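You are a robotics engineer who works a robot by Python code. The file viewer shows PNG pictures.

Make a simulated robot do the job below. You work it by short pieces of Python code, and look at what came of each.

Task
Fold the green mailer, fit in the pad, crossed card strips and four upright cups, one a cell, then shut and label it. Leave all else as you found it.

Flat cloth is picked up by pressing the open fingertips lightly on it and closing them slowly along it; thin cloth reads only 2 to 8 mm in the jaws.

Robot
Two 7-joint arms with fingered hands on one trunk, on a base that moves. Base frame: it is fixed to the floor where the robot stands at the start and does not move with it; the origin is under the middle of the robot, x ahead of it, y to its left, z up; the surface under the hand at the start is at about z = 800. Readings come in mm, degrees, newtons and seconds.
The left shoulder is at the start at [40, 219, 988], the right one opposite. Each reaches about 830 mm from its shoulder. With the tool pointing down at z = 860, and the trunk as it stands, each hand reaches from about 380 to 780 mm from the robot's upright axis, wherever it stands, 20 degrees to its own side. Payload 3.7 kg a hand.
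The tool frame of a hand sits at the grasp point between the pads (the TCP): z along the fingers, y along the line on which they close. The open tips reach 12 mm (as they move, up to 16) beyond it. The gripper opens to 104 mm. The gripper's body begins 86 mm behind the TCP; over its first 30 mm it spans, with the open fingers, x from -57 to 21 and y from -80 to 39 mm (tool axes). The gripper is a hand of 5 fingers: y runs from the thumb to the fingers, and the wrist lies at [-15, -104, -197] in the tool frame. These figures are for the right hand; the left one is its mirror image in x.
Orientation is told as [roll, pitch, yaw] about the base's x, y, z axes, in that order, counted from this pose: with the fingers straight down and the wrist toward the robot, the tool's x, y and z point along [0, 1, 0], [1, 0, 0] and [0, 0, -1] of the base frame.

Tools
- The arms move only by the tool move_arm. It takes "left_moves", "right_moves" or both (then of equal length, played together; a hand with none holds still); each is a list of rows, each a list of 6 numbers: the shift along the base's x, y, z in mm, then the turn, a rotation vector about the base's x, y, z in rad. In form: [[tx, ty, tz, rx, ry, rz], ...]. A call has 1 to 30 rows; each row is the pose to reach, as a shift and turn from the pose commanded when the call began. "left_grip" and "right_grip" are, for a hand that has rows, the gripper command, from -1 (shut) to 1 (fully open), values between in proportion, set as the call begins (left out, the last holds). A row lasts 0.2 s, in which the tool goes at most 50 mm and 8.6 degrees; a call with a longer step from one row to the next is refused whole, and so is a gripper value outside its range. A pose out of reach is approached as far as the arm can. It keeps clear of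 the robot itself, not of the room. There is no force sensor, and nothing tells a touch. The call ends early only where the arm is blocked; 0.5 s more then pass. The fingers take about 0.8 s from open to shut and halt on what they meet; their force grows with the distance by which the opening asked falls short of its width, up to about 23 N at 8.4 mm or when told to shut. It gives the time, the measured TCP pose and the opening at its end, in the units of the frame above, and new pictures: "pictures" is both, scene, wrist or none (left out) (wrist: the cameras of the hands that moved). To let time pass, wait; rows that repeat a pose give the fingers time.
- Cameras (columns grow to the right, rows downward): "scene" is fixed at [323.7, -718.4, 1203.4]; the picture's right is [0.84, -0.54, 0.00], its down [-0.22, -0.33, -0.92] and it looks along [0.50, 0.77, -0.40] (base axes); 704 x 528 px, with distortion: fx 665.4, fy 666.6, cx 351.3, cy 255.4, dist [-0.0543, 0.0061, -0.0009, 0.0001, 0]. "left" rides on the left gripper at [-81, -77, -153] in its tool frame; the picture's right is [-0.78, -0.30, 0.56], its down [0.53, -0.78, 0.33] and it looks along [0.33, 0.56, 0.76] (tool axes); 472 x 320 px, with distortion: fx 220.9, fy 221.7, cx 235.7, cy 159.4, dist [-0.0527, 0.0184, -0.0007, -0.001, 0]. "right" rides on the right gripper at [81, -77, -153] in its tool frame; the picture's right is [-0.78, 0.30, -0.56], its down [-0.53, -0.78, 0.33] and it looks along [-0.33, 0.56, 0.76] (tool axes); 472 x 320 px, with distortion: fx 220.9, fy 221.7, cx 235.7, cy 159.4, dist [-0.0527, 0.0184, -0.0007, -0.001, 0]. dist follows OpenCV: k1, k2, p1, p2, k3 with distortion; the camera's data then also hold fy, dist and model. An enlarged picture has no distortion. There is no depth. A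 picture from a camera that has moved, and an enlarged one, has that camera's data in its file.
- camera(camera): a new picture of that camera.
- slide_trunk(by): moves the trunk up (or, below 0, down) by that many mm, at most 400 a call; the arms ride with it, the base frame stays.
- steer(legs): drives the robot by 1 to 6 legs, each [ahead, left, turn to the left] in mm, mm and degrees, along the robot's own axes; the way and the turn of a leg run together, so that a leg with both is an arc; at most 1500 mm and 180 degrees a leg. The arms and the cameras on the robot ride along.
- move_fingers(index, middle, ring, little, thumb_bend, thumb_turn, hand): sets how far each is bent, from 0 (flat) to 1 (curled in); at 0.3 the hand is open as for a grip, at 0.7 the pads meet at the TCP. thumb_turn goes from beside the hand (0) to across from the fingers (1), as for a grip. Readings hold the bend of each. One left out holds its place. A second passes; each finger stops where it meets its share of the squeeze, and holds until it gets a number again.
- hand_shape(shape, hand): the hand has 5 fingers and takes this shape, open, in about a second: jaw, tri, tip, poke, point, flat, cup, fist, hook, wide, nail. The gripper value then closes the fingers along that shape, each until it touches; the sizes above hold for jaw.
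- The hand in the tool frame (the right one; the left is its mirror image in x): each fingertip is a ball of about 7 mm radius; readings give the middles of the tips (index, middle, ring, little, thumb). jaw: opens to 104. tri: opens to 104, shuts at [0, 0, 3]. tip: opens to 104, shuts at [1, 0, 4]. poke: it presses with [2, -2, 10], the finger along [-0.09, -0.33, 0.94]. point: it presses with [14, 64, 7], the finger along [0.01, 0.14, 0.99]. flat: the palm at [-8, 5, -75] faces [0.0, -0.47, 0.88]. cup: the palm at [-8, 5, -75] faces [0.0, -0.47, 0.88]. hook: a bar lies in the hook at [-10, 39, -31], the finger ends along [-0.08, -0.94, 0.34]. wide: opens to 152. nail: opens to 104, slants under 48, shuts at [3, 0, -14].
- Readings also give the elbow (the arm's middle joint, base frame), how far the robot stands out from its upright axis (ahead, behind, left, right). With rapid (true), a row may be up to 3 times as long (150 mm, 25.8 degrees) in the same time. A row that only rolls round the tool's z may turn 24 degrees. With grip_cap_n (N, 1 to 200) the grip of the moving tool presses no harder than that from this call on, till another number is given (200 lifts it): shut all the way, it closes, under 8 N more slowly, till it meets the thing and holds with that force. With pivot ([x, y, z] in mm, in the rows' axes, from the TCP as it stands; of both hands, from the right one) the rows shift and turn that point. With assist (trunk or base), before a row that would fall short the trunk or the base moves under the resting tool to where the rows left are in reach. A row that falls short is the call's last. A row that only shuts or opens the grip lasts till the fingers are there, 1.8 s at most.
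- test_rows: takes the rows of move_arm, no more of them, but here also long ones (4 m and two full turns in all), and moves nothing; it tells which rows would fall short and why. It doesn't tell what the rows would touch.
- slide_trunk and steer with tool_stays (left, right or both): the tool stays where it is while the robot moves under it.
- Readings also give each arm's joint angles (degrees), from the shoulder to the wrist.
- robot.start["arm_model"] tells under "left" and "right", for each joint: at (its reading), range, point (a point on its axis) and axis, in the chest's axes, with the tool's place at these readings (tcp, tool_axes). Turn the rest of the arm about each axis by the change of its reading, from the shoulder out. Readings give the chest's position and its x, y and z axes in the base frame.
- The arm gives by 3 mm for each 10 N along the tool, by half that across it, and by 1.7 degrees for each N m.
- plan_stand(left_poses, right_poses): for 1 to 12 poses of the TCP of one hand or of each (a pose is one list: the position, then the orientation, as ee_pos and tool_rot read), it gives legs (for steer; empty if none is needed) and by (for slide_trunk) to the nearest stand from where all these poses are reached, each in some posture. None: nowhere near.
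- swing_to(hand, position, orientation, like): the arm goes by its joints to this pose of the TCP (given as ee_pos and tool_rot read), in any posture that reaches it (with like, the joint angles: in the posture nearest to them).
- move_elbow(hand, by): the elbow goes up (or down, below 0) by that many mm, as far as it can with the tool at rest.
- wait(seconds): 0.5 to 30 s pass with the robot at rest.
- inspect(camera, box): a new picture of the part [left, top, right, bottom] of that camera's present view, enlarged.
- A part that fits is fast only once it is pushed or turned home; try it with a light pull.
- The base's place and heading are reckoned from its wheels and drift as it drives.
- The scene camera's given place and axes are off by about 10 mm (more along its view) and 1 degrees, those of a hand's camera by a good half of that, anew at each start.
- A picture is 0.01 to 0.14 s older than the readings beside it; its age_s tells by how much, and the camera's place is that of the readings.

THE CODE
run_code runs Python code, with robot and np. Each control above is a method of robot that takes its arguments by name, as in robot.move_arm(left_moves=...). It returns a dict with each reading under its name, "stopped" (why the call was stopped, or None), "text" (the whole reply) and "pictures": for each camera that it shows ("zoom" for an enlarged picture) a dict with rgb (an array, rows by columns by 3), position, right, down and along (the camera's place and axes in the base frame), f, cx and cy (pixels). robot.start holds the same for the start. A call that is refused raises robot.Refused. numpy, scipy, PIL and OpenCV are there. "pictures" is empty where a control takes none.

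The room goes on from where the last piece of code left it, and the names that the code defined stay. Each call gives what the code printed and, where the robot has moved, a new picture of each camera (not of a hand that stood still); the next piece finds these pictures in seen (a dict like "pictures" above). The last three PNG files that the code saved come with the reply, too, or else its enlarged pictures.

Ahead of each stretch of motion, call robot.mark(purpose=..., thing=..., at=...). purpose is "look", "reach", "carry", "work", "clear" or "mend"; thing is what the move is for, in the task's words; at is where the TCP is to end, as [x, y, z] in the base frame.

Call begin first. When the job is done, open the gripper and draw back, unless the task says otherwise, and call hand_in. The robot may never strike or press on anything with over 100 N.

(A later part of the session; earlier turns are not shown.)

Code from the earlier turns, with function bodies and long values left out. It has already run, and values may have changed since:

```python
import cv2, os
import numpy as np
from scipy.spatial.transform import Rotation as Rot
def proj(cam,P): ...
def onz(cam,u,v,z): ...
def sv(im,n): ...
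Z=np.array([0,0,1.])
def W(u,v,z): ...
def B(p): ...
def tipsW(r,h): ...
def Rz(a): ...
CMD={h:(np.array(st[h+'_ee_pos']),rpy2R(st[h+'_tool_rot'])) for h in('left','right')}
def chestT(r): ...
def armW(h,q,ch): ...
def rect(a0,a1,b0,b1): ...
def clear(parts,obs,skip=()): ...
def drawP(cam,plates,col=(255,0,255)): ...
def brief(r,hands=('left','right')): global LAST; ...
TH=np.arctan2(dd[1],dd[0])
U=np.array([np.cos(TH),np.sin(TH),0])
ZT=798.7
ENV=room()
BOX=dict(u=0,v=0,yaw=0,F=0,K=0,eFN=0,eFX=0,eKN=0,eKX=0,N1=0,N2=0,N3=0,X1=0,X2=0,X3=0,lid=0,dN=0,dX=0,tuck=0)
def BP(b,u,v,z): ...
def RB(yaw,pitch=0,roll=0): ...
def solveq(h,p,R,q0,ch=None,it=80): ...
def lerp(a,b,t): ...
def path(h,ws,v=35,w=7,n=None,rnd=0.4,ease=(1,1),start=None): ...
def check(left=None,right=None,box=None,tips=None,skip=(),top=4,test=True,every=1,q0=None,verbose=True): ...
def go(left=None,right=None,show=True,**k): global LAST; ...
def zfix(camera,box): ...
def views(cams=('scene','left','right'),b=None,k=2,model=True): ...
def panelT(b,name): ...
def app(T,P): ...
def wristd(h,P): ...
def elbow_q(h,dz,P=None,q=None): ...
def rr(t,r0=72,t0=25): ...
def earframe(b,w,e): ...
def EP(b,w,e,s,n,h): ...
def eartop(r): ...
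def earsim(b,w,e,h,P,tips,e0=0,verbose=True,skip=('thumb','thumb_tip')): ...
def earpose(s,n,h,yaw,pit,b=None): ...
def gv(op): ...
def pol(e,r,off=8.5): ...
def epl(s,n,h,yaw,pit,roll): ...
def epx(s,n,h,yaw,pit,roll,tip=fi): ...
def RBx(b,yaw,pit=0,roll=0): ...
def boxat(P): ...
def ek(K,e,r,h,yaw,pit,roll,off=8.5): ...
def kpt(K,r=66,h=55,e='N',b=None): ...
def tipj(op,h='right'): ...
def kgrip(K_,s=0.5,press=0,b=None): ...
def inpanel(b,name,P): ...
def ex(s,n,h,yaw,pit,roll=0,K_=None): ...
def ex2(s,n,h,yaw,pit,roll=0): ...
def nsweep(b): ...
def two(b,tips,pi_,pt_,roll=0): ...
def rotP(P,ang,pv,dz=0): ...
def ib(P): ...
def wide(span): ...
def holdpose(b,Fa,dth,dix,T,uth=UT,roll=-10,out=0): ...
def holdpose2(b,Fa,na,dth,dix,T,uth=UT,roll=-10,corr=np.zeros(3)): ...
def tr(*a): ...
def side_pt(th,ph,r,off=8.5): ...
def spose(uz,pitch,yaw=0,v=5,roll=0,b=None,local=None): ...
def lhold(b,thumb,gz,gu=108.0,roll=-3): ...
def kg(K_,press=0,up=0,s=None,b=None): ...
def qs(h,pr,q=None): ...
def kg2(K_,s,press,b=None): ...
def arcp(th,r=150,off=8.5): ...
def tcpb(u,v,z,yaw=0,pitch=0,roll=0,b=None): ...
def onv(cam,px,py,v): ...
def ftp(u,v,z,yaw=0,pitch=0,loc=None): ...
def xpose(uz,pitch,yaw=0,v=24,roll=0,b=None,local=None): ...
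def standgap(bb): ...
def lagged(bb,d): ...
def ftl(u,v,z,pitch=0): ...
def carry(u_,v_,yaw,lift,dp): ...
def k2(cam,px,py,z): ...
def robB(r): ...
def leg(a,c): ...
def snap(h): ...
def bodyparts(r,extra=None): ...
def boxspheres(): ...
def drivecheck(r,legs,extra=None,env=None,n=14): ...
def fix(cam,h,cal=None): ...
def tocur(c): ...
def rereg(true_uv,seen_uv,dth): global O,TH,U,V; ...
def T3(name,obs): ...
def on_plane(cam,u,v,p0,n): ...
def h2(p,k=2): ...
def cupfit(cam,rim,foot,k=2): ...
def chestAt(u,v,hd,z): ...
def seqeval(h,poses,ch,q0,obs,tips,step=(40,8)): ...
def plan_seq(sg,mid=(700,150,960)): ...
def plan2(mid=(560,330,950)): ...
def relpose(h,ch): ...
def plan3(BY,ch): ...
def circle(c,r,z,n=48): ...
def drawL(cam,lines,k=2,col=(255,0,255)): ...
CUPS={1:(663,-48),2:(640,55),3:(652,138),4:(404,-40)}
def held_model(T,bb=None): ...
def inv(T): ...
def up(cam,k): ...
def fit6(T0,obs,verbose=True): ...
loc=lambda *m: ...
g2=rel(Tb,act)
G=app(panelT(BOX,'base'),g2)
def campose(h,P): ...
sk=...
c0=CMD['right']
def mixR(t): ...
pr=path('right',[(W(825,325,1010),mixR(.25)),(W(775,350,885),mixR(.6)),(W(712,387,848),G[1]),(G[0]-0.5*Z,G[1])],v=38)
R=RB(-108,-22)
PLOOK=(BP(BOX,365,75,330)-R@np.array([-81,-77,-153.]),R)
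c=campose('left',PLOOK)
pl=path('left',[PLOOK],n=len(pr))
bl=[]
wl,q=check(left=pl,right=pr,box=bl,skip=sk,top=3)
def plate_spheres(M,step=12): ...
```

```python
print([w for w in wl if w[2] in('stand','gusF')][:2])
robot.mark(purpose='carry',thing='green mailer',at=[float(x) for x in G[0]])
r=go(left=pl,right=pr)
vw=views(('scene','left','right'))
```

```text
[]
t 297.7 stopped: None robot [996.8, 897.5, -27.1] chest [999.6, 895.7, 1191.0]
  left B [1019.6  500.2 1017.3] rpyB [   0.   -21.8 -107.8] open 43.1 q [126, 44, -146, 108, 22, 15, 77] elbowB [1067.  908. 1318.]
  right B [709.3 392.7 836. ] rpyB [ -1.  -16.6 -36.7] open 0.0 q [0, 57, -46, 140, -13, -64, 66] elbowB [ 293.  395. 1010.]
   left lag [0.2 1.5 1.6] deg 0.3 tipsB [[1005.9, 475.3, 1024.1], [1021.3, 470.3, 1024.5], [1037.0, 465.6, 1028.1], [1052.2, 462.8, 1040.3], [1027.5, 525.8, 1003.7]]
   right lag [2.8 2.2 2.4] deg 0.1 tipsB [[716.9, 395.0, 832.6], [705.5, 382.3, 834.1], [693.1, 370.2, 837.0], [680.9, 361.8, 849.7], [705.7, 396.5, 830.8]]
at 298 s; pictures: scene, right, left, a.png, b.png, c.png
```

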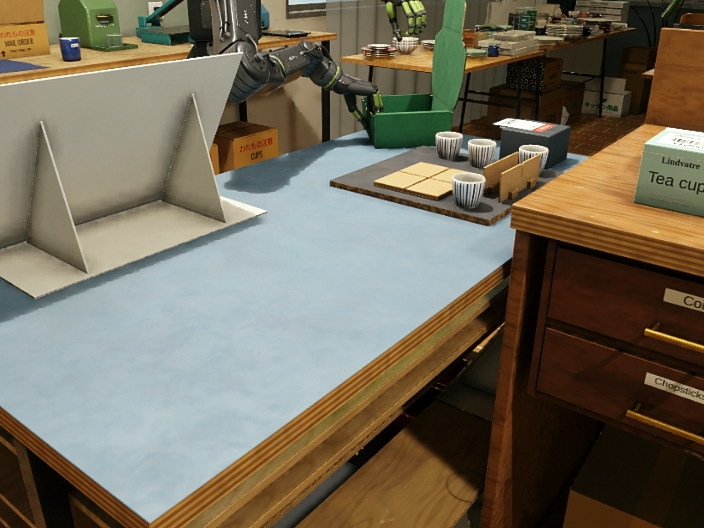

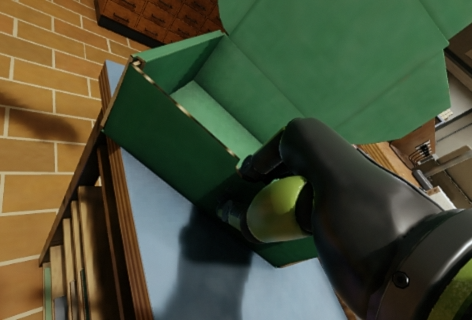

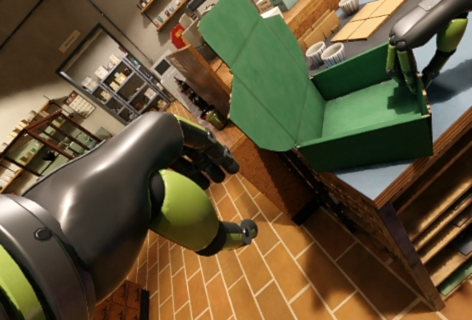

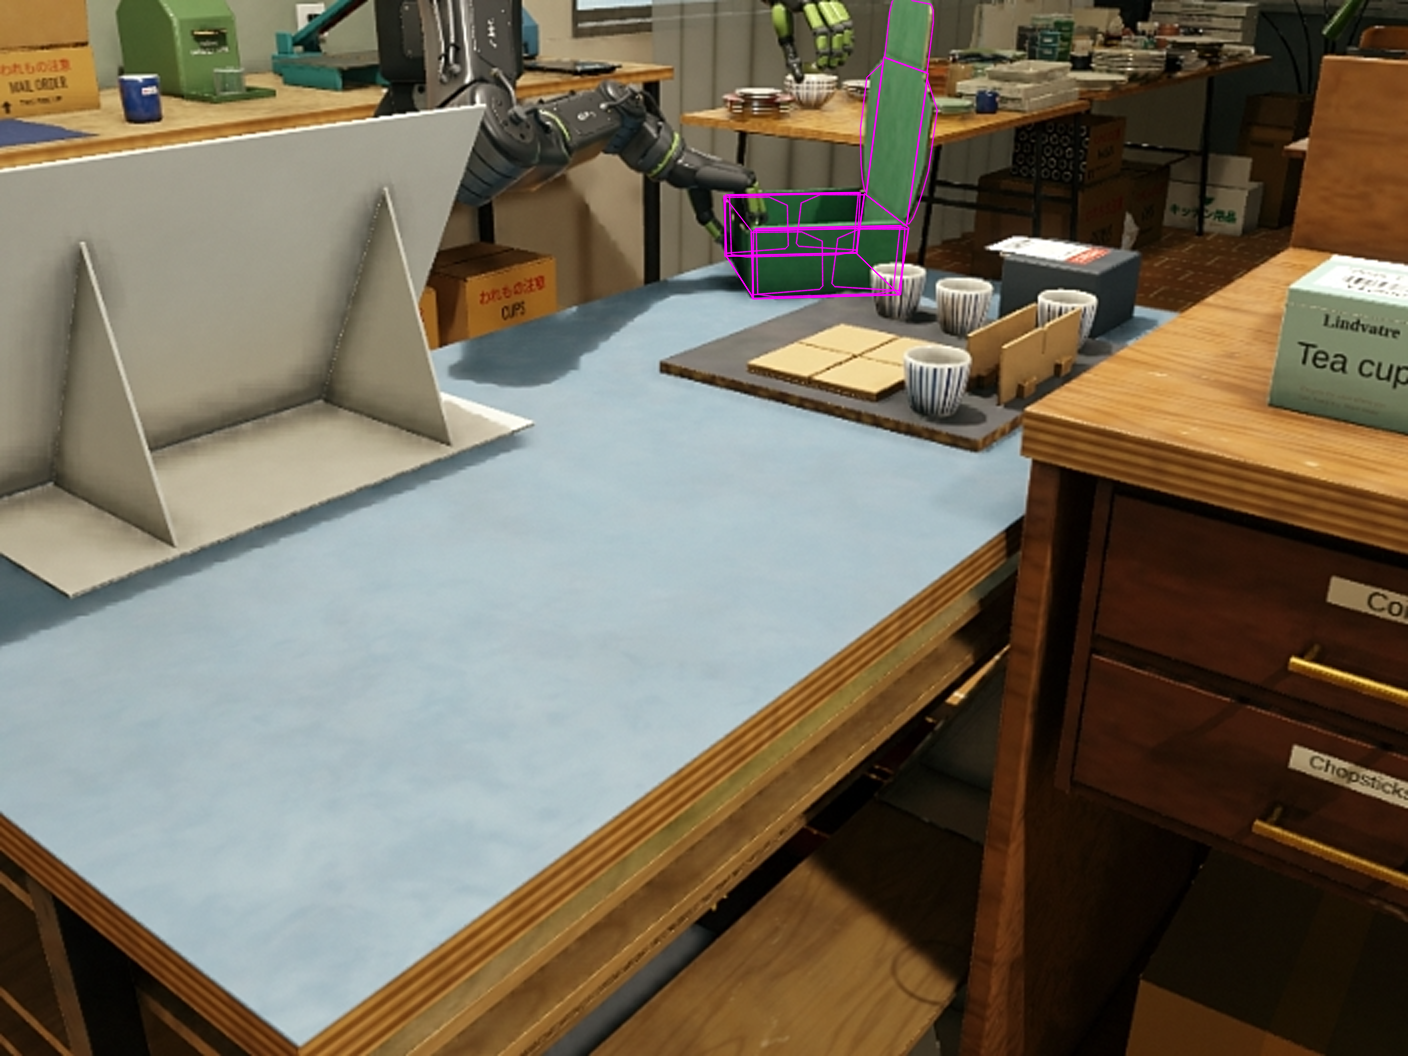

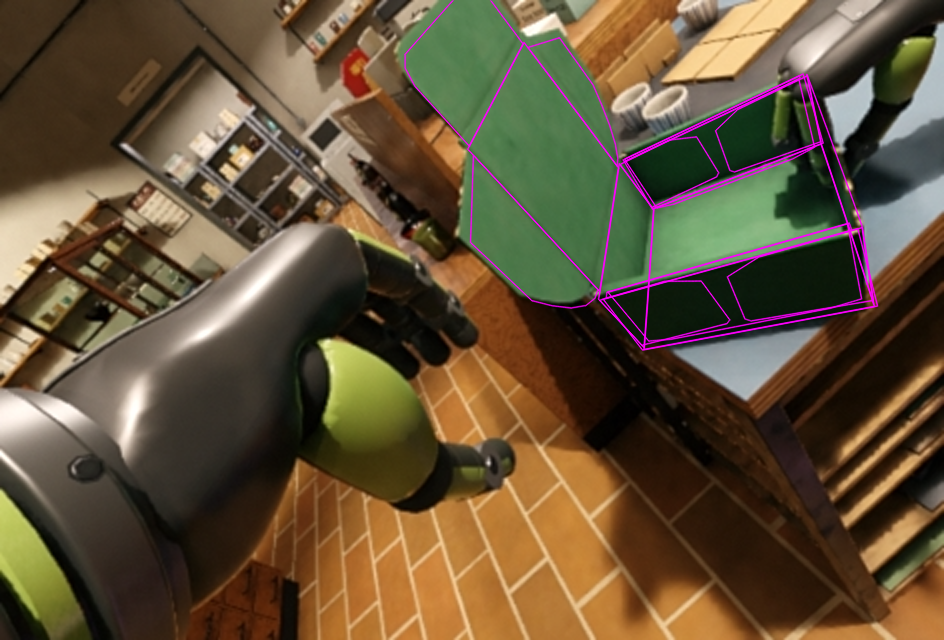

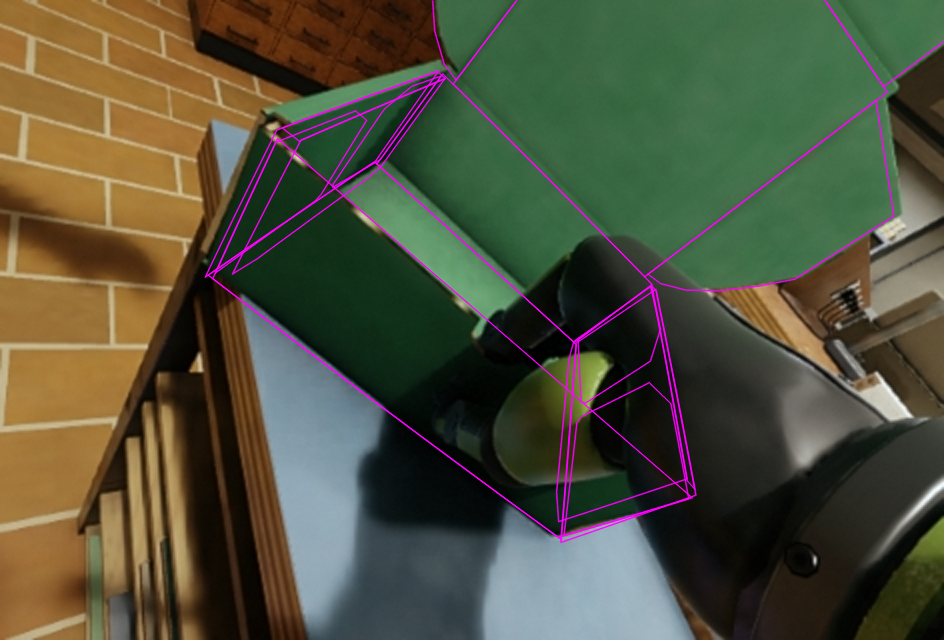

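```python
robot.mark(purpose='clear',thing='green mailer',at=[float(x) for x in CMD['right'][0]])
r=robot.hand_shape(shape='wide',hand='right'); brief(r,['right']); print(r['right_fingertips'])
Rr=snap('right'); Lc=snap('left')
zl=zfix('left',[270,20,470,180]); zl=up(zl,2); sv(zl['rgb'],'a.png')
RU=up(Rr,2.5); sv(RU['rgb'],'b.png')
zs=up(zfix('scene',[340,60,490,172]),2); sv(zs['rgb'],'c.png')
```

```text
t 298.6 stopped: None robot [996.8, 897.5, -27.1] chest [999.5, 895.4, 1191.1]
  right B [708.7 392.4 836.3] rpyB [ -1.1 -16.6 -36.5] open 147.4 q [0, 57, -47, 140, -13, -64, 66] elbowB [ 292.  394. 1009.]
[[6.5, 77.8, -11.1], [-10.8, 81.7, -12.9], [-27.5, 78.9, -13.8], [-47.6, 71.4, -31.2], [-1.2, -80.3, -12.1]]
at 299 s; pictures: scene, right, a.png, b.png, c.png
```

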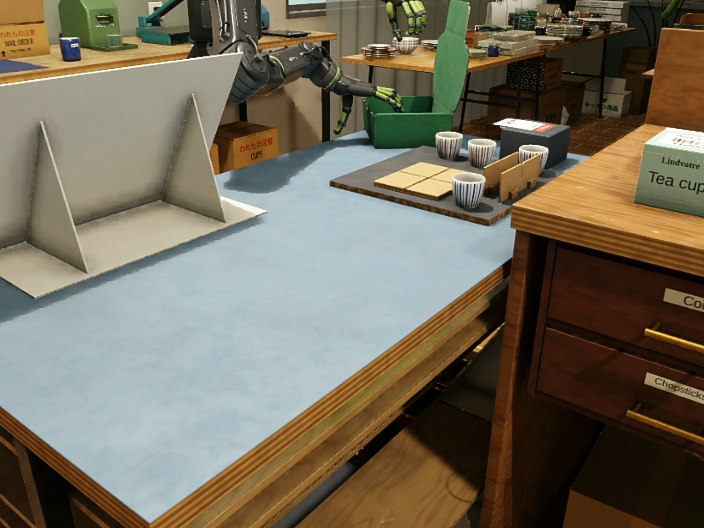

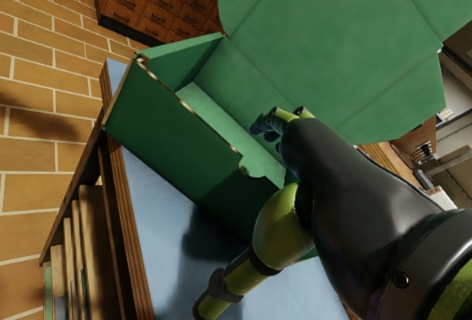

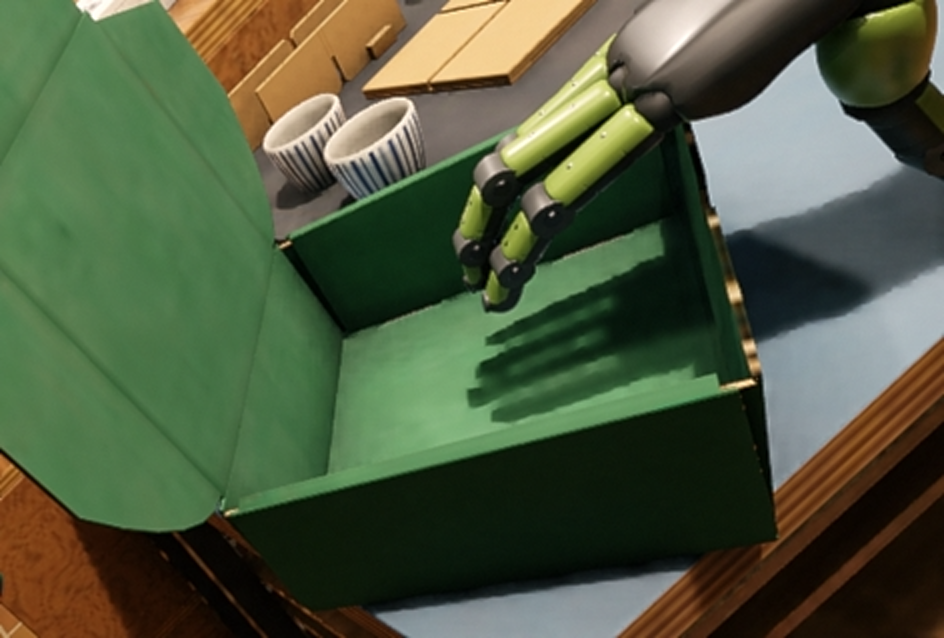

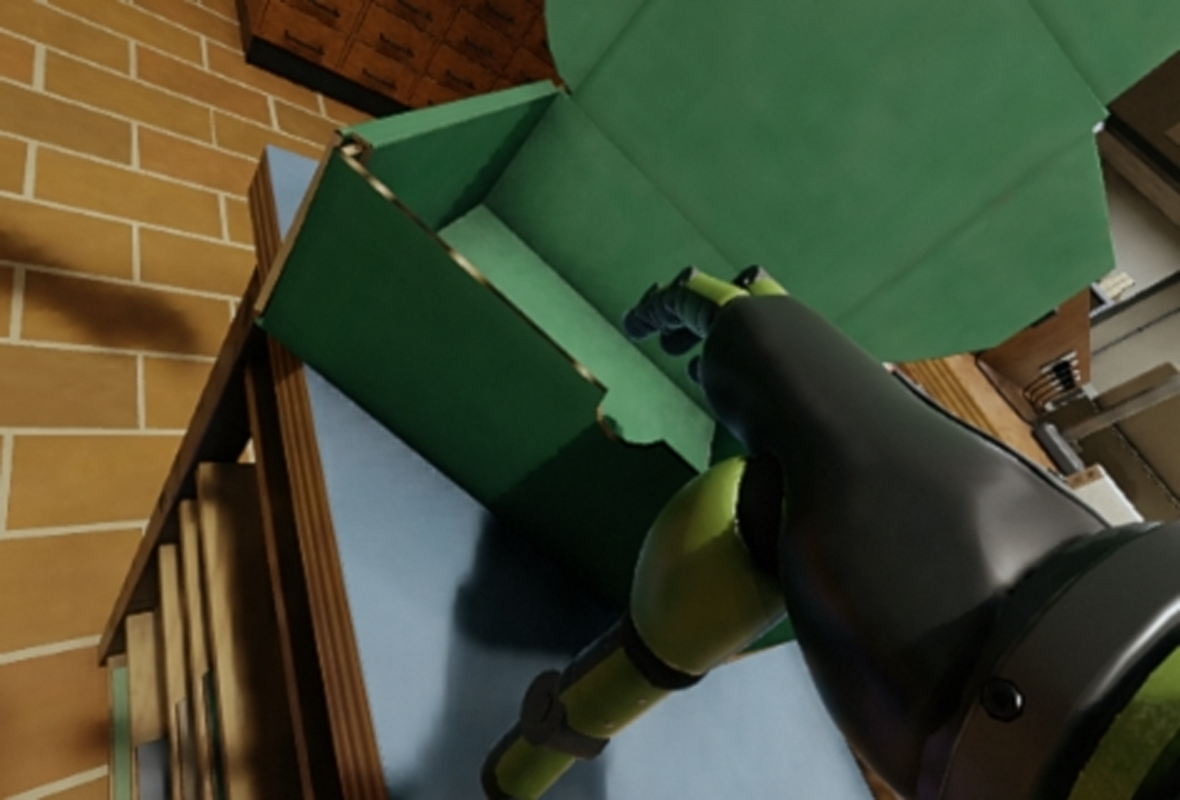

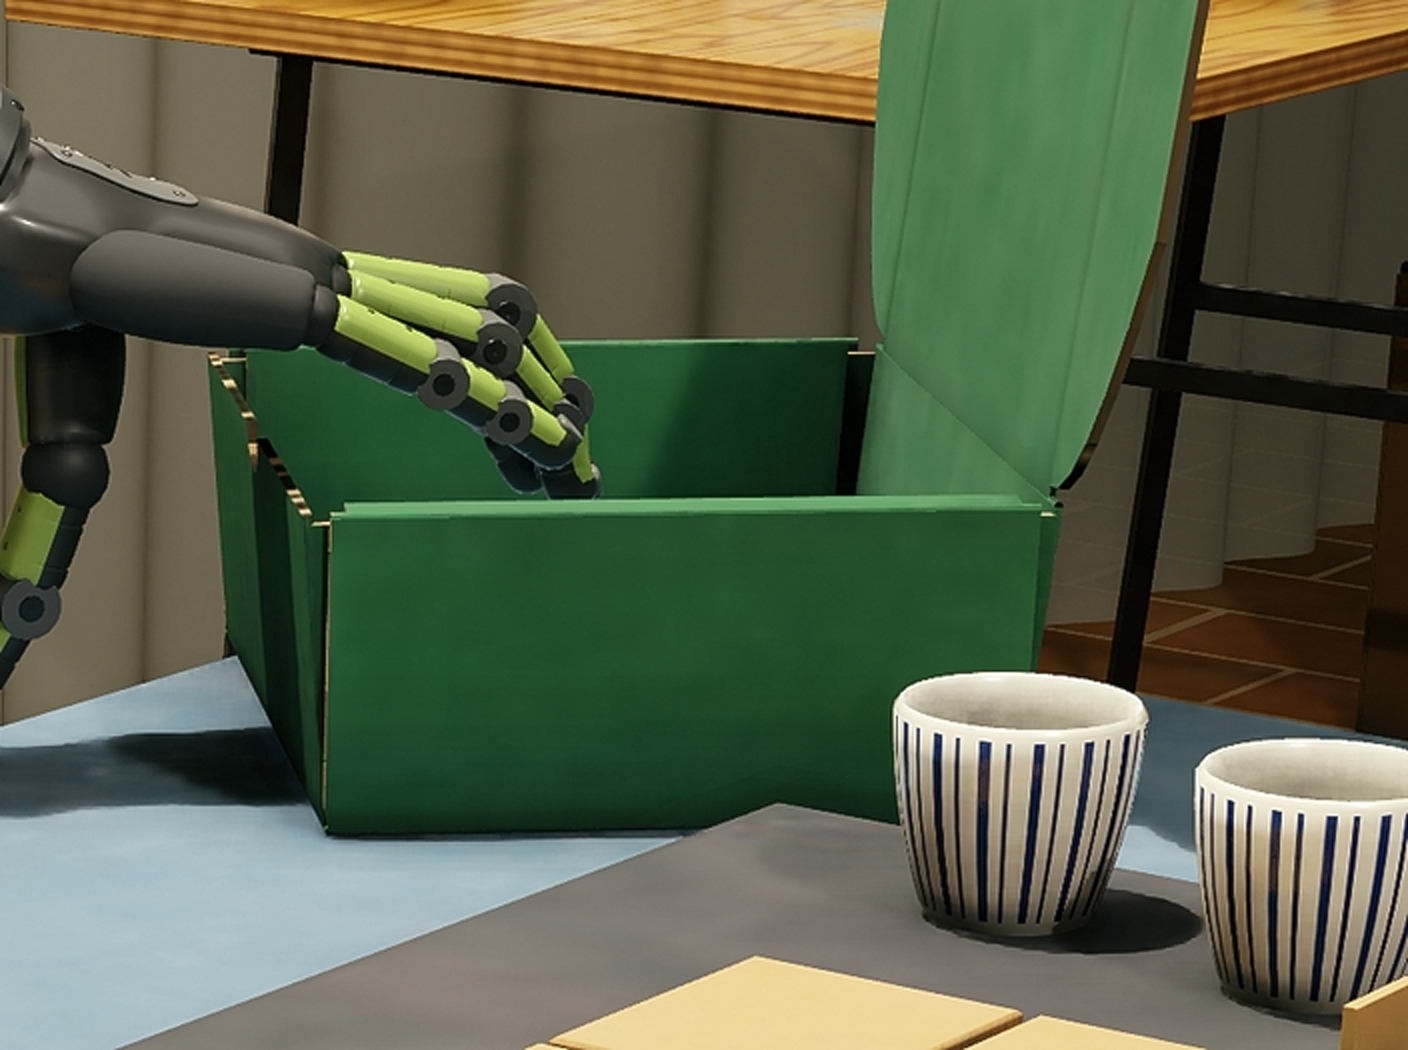

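```python
print(LAST['right_bend'])
T0=panelT(BOX,'base')
Tb=fit6(T0,[(RU,(262,323),(106,87.8,-1.5)),(RU,(483,204),(99.3,-84.8,1.5)),(zl,(777,540),(108.8,88,-1.5)),(zl,(312,611),(108.8,-88,-1.5)),(zl,(343,333),(-99.3,-84.8,1.5)),(zl,(670,217),(-99.3,84.8,1.5)),(zs,(329,833),(-108.8,88,-1.5))])
print(B(Tb[0]).round(1),Rot.from_matrix(Rz(-np.degrees(TH))@Tb[1]).as_euler('xyz',degrees=True).round(1))
print('table corner',B(onz(RU,268,146,ZT)).round(1),B(onz(RU,391,799,ZT)).round(1))
LU=up(Lc,2); print('left: corner',B(onz(LU,750,400,ZT)).round(1),B(onz(LU,943,218,ZT)).round(1),B(onz(LU,672,352,ZT)).round(1))
print('tri corner',T3('c',[(RU,268,146),(LU,750,400)]))
print('pad corners left cam',[B(onz(zl,*p,819.8)).round(1).tolist() for p in [(363,90),(509,76)]])
sv(drawP(zl,held_model(Tb,BOX))['rgb'],'a.png'); sv(drawP(RU,held_model(Tb,BOX))['rgb'],'b.png'); sv(drawP(zs,held_model(Tb,BOX))['rgb'],'c.png')
```

```text
[0.18, 0.16, 0.17, 0.09, 0.0, 1.0]
res [3.3 3.3 1.8 3.  4.3 5.6 2.4]
[779.8 333.5 803. ] [-0.4  0.6 43.7]
table corner [900.7 459.3 798.7] [649.1 459.  798.7]
left: corner [898.5 457.  798.7] [705.6 458.4 798.7] [900.9 373.8 798.7]
c [899.  459.  800.4] [0.9, 0.9]
tri corner [1384.71475434  694.42690409  800.36199096]
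pad corners left cam [[548.1, -0.4, 819.8], [551.4, 143.5, 819.8]]
at 299 s; pictures: a.png, b.png, c.png
```

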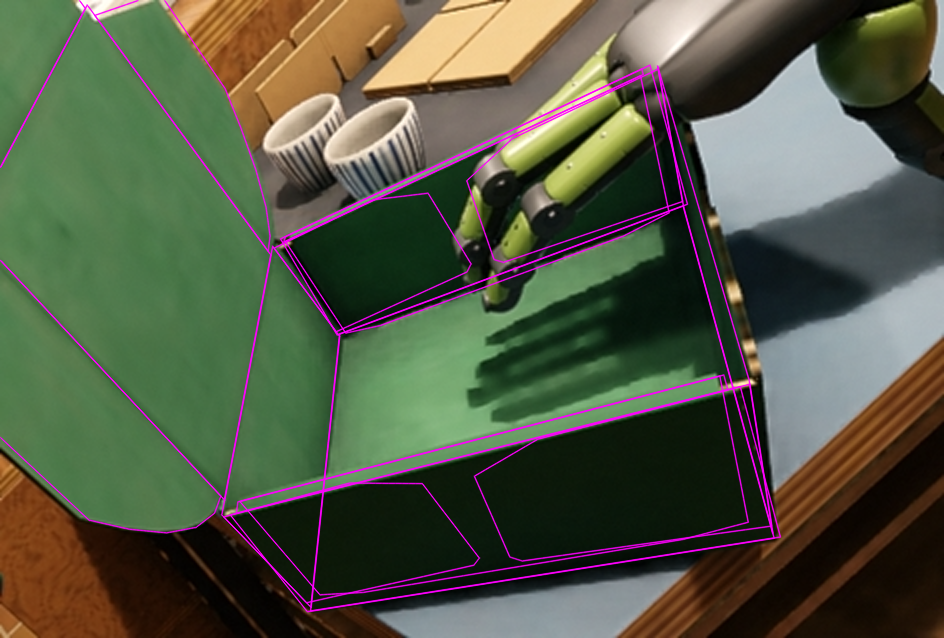

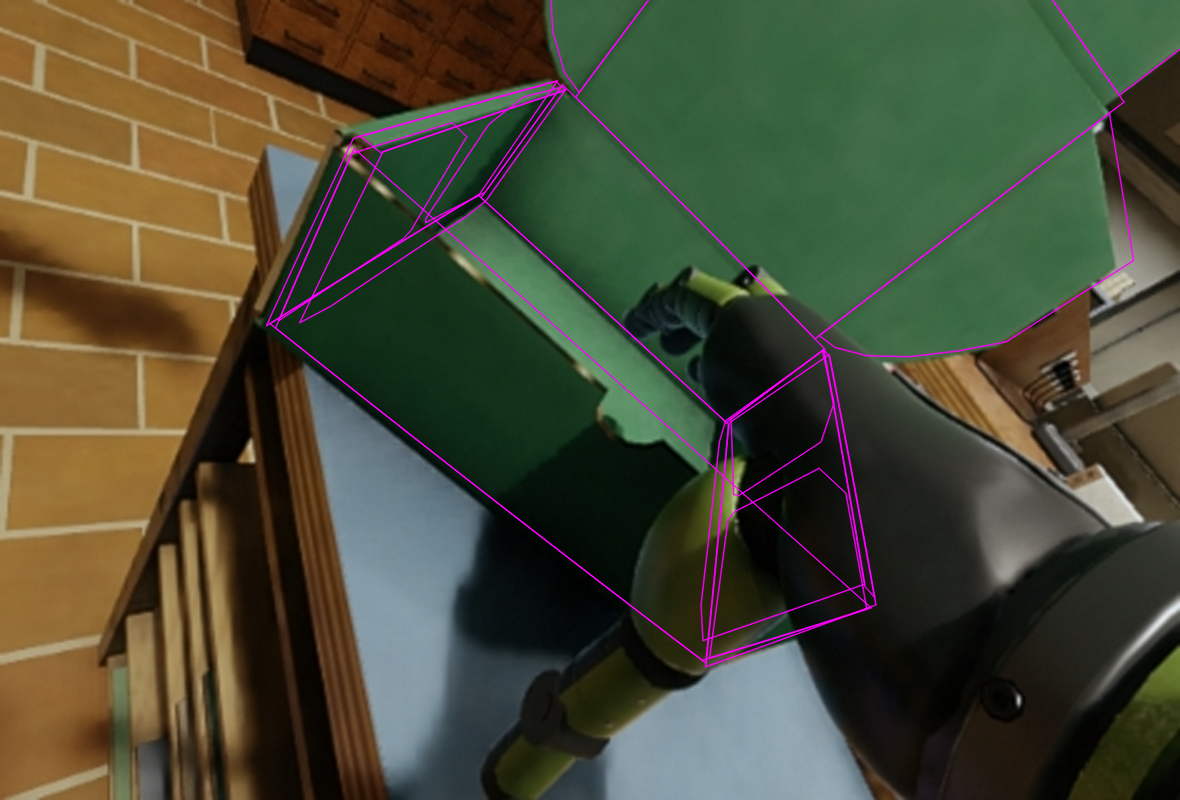

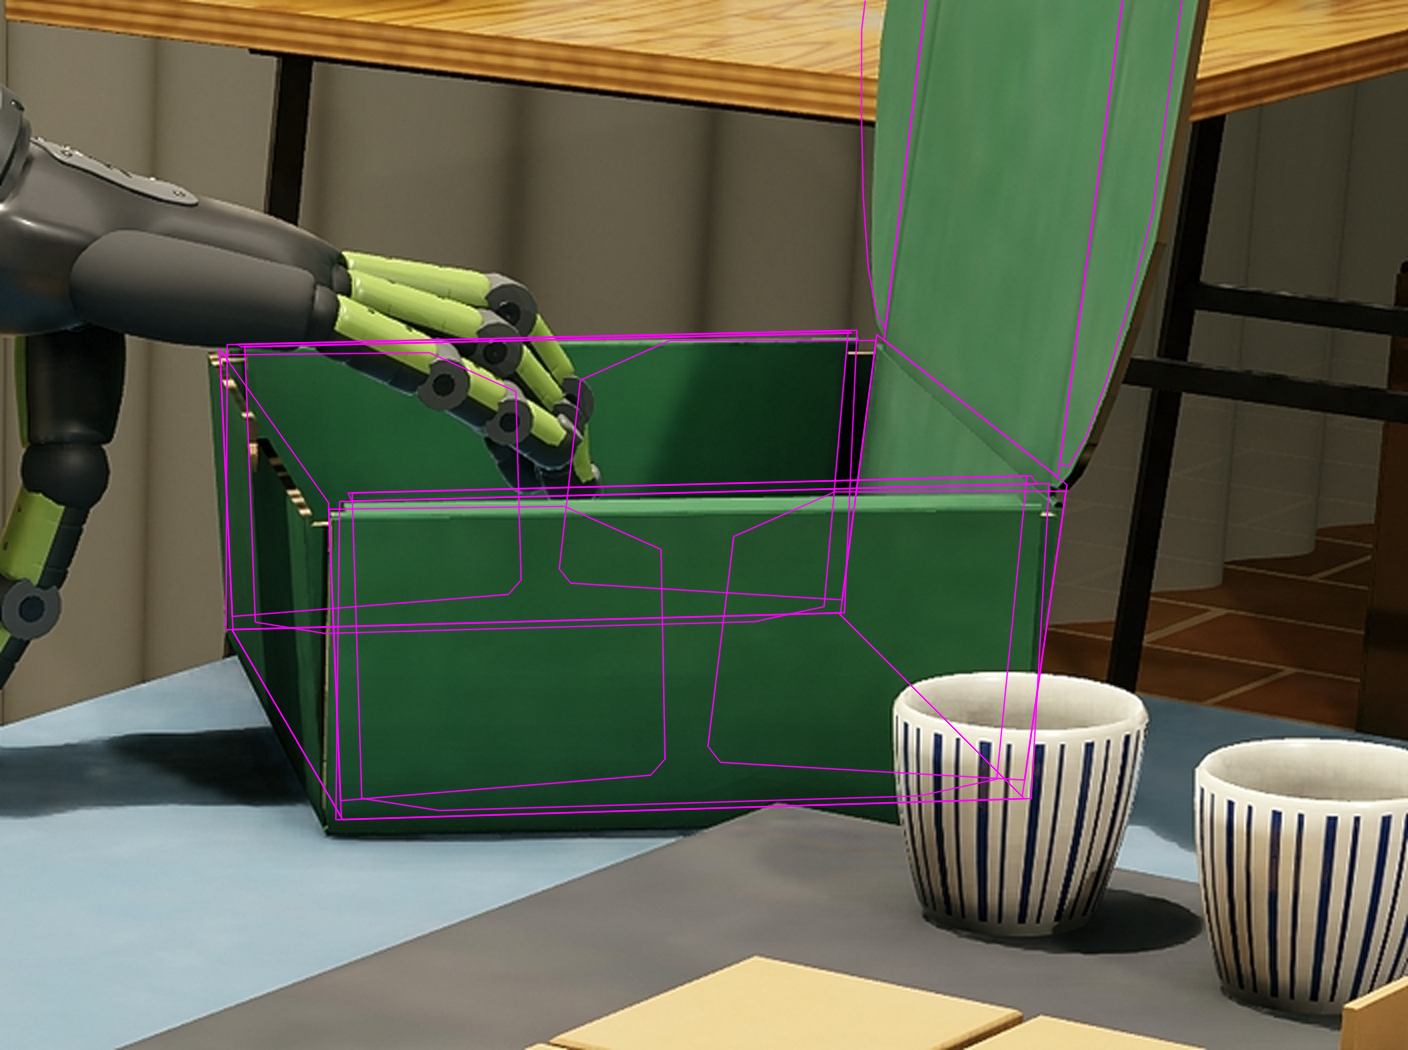

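```python
BOX.update(u=779.5,v=333.5,yaw=43.9,z=ZT+3.0,F=85,K=85)
def cupobs(c,z0=810): 
    return np.array([np.r_[W(c[0]+r*np.cos(a),c[1]+r*np.sin(a),z0+z),3] for z,r in((47,26.5),(35,25),(20,22),(5,17)) for a in np.linspace(0,2*np.pi,24,endpoint=False)])
ENV['stripA']=(W(532,-80,810),U,Z,rect(-83,83,0,54),1.5); ENV['stripB']=(W(531,-41,810),U,Z,rect(-70,70,0,54),1.5)
for k,c in CUPS.items(): ENV['cup%d'%k]=cupobs(c)
c0=CMD['right']
pr=path('right',[(W(728,362,885),RB(-42,-7)),(W(660,262,905),RB(-62,-2)),(W(470,78,885),RB(-90))],v=42)
qs('right',pr)
wl,q=check(right=pr,box=BOX,top=6); print([w for w in wl if w[2] in('stand','gusF')][:2])
```

```text
[5, 56, -45, 140, -4, -69, 64] [-14.3  81.3  48.6] 247.0 0
[14, 55, -42, 140, 11, -79, 60] [-21.9  61.5  76.4] 247.0 0
[17, 57, -37, 139, 19, -82, 62] [-51.5  49.4  90.1] 254.0 0
[17, 61, -33, 137, 24, -82, 64] [-88.1  41.4  96.8] 264.0 0
[15, 66, -29, 134, 29, -81, 67] [-126.2   35.8  100.3] 276.0 0
[11, 72, -25, 131, 32, -77, 70] [-164.8   32.9  100.6] 289.0 0
[7, 78, -22, 128, 35, -72, 73] [-203.4   31.5   99.2] 305.0 0
[2, 85, -19, 124, 37, -65, 77] [-242.    31.    96.8] 323.0 0
[-3, 91, -19, 119, 40, -58, 82] [-280.6   30.9   93.8] 343.0 0
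[-5, 96, -21, 114, 42, -52, 84] [-319.2   30.8   90.9] 365.0 0
[-5, 98, -23, 108, 46, -48, 84] [-357.7   30.6   88. ] 390.0 0
[-5, 98, -23, 104, 48, -46, 82] [-386.7   30.5   85.8] 409.0 0
[-5, 98, -23, 101, 50, -46, 81] [-400.2   30.5   84.8] 418.0 0
13 rows; closest: [(25.1, 'r:index_tip', 'N2', 3), (26.2, 'r:index_tip', 'N3', 3), (26.7, 'r:middle_tip', 'N2', 3), (28.1, 'r:middle_tip', 'N1', 3), (28.1, 'r:thumb_tip', 'F', 4), (28.2, 'r:middle_tip', 'N3', 3)]
  arm: [(267.6, 'l:index', 'r:cam', 2), (271.4, 'l:index_tip', 'r:cam', 2), (272.6, 'l:index_tip', 'r:index', 1)]
   right q [-5, 98, -23, 101, 50, -46, 81] elbow [ 259.  348. 1226.]
   ['every row is in reach']
[]
at 299 s; pictures: scene
```

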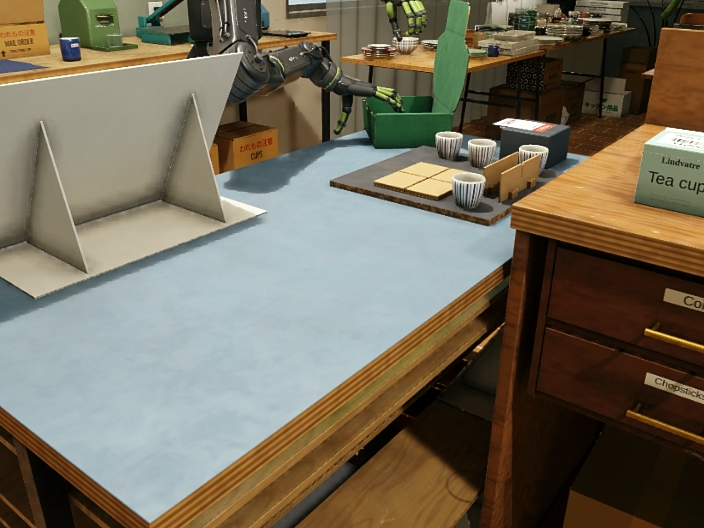

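```python
def elbowgap(h,pr,q=None):
    q=np.array(LAST[h+'_joint angles'] if q is None else q); ch=chestT(LAST); out=[]
    for P in pr:
        q,ep,er=solveq(h,*P,q,ch); a=armW(h,q,ch); out.append((round(clear(a,{k:ENV[k] for k in('stand','gusF')})[0][0]),int(a['fore'][0,2])))
    return out
eg=elbowgap('right',pr); print(eg)
assert min(e[0] for e in eg)>40
robot.mark(purpose='reach',thing='pad',at=[float(x) for x in W(470,78,806)])
r=go(right=pr); print(r['right_fingertips'],r['right_bend'])
Rr=snap('right'); RU=up(Rr,2.5); sv(RU['rgb'],'a.png')
```

```text
[(82, 1006), (100, 1007), (98, 1022), (87, 1041), (76, 1063), (69, 1090), (70, 1121), (84, 1156), (109, 1192), (129, 1216), (133, 1226), (130, 1227), (128, 1226)]
t 302.4 stopped: None robot [996.8, 897.5, -27.1] chest [1000.5, 895.4, 1193.1]
  right B [470.3  79.3 885.3] rpyB [  0.3   0.  -89.7] open 151.7 q [-3, 99, -26, 102, 49, -45, 82] elbowB [ 260.  349. 1230.]
   right lag [0.3 1.3 0.3] deg 0.4 tipsB [[476.2, -1.9, 899.0], [459.5, -3.9, 899.0], [443.2, -5.0, 902.7], [424.3, 1.3, 923.4], [470.3, 163.9, 900.1]]
[[5.6, 81.3, -13.7], [-11.1, 83.2, -13.8], [-27.4, 84.2, -17.5], [-46.2, 77.8, -38.3], [0.5, -84.6, -14.8]] [0.14, 0.16, 0.13, 0.0, 0.0, 1.0]
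at 302 s; pictures: scene, right, a.png
```

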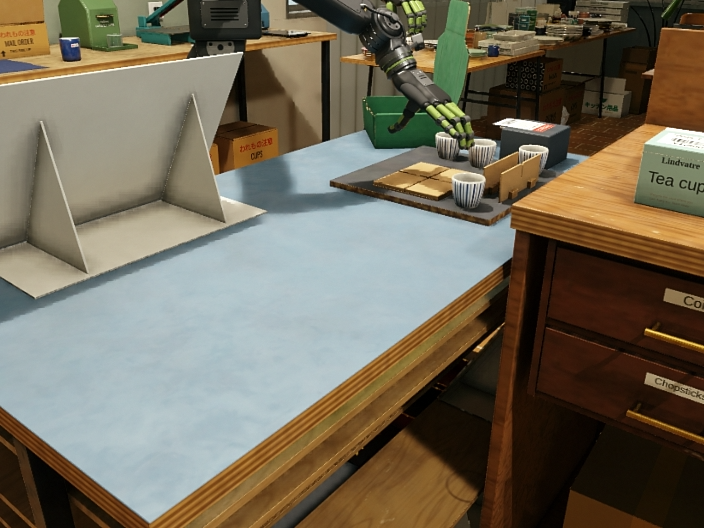

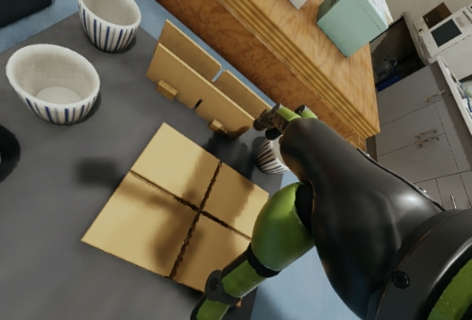

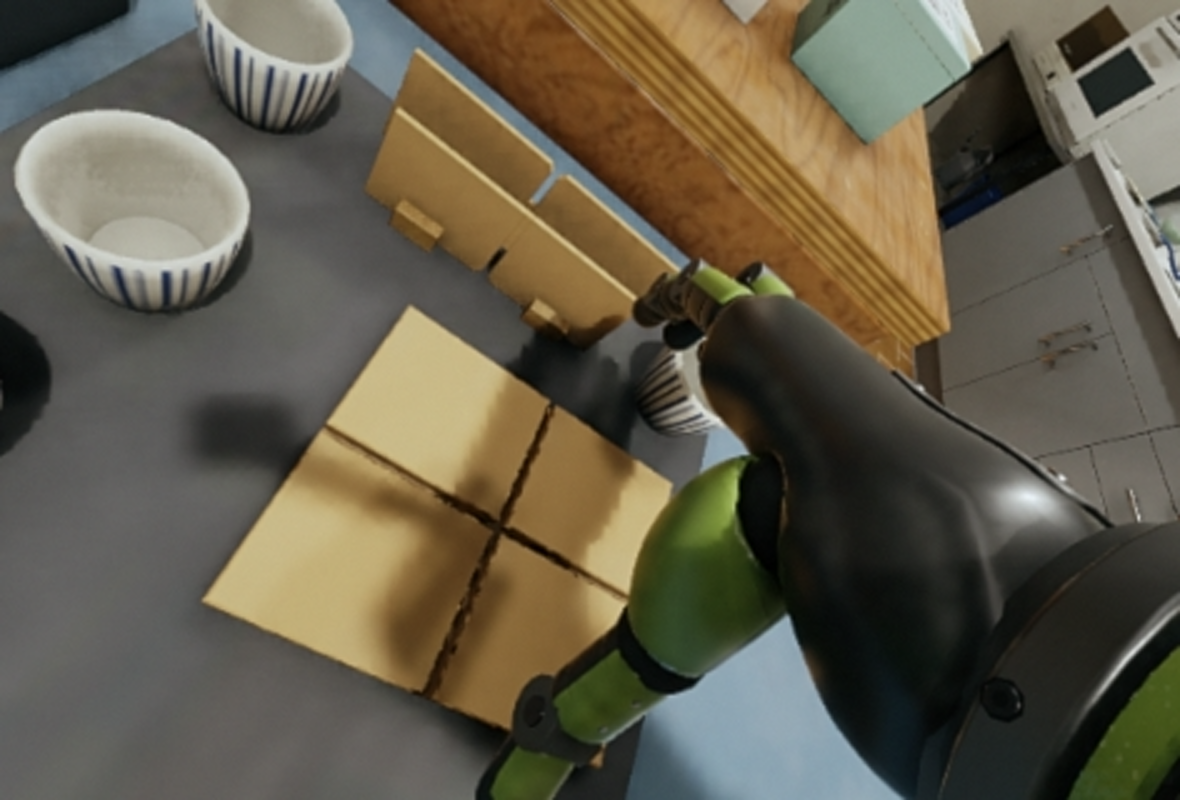

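```python
za=up(zfix('right',[70,110,290,260]),3); sv(za['rgb'],'a.png')
zb=up(zfix('right',[135,10,295,145]),3); sv(zb['rgb'],'b.png')
zs=up(zfix('scene',[365,110,505,215]),2); im=zs['rgb'].copy()
for p in proj(zs,tipsW(LAST,'right')): cv2.circle(im,(int(p[0]),int(p[1])),int(7*zs['f']/1250),(255,0,255),1)
for P in [W(387,8,819.8),W(387,148,819.8),W(553,148,819.8),W(470,78,819.8)]: p=proj(zs,P); cv2.circle(im,(int(p[0]),int(p[1])),3,(255,0,0),1)
sv(im,'c.png'); print(za['rgb'].shape,zb['rgb'].shape)
```

```text
(957, 1416, 3) (957, 1416, 3)
at 302 s; pictures: a.png, b.png, c.png
```

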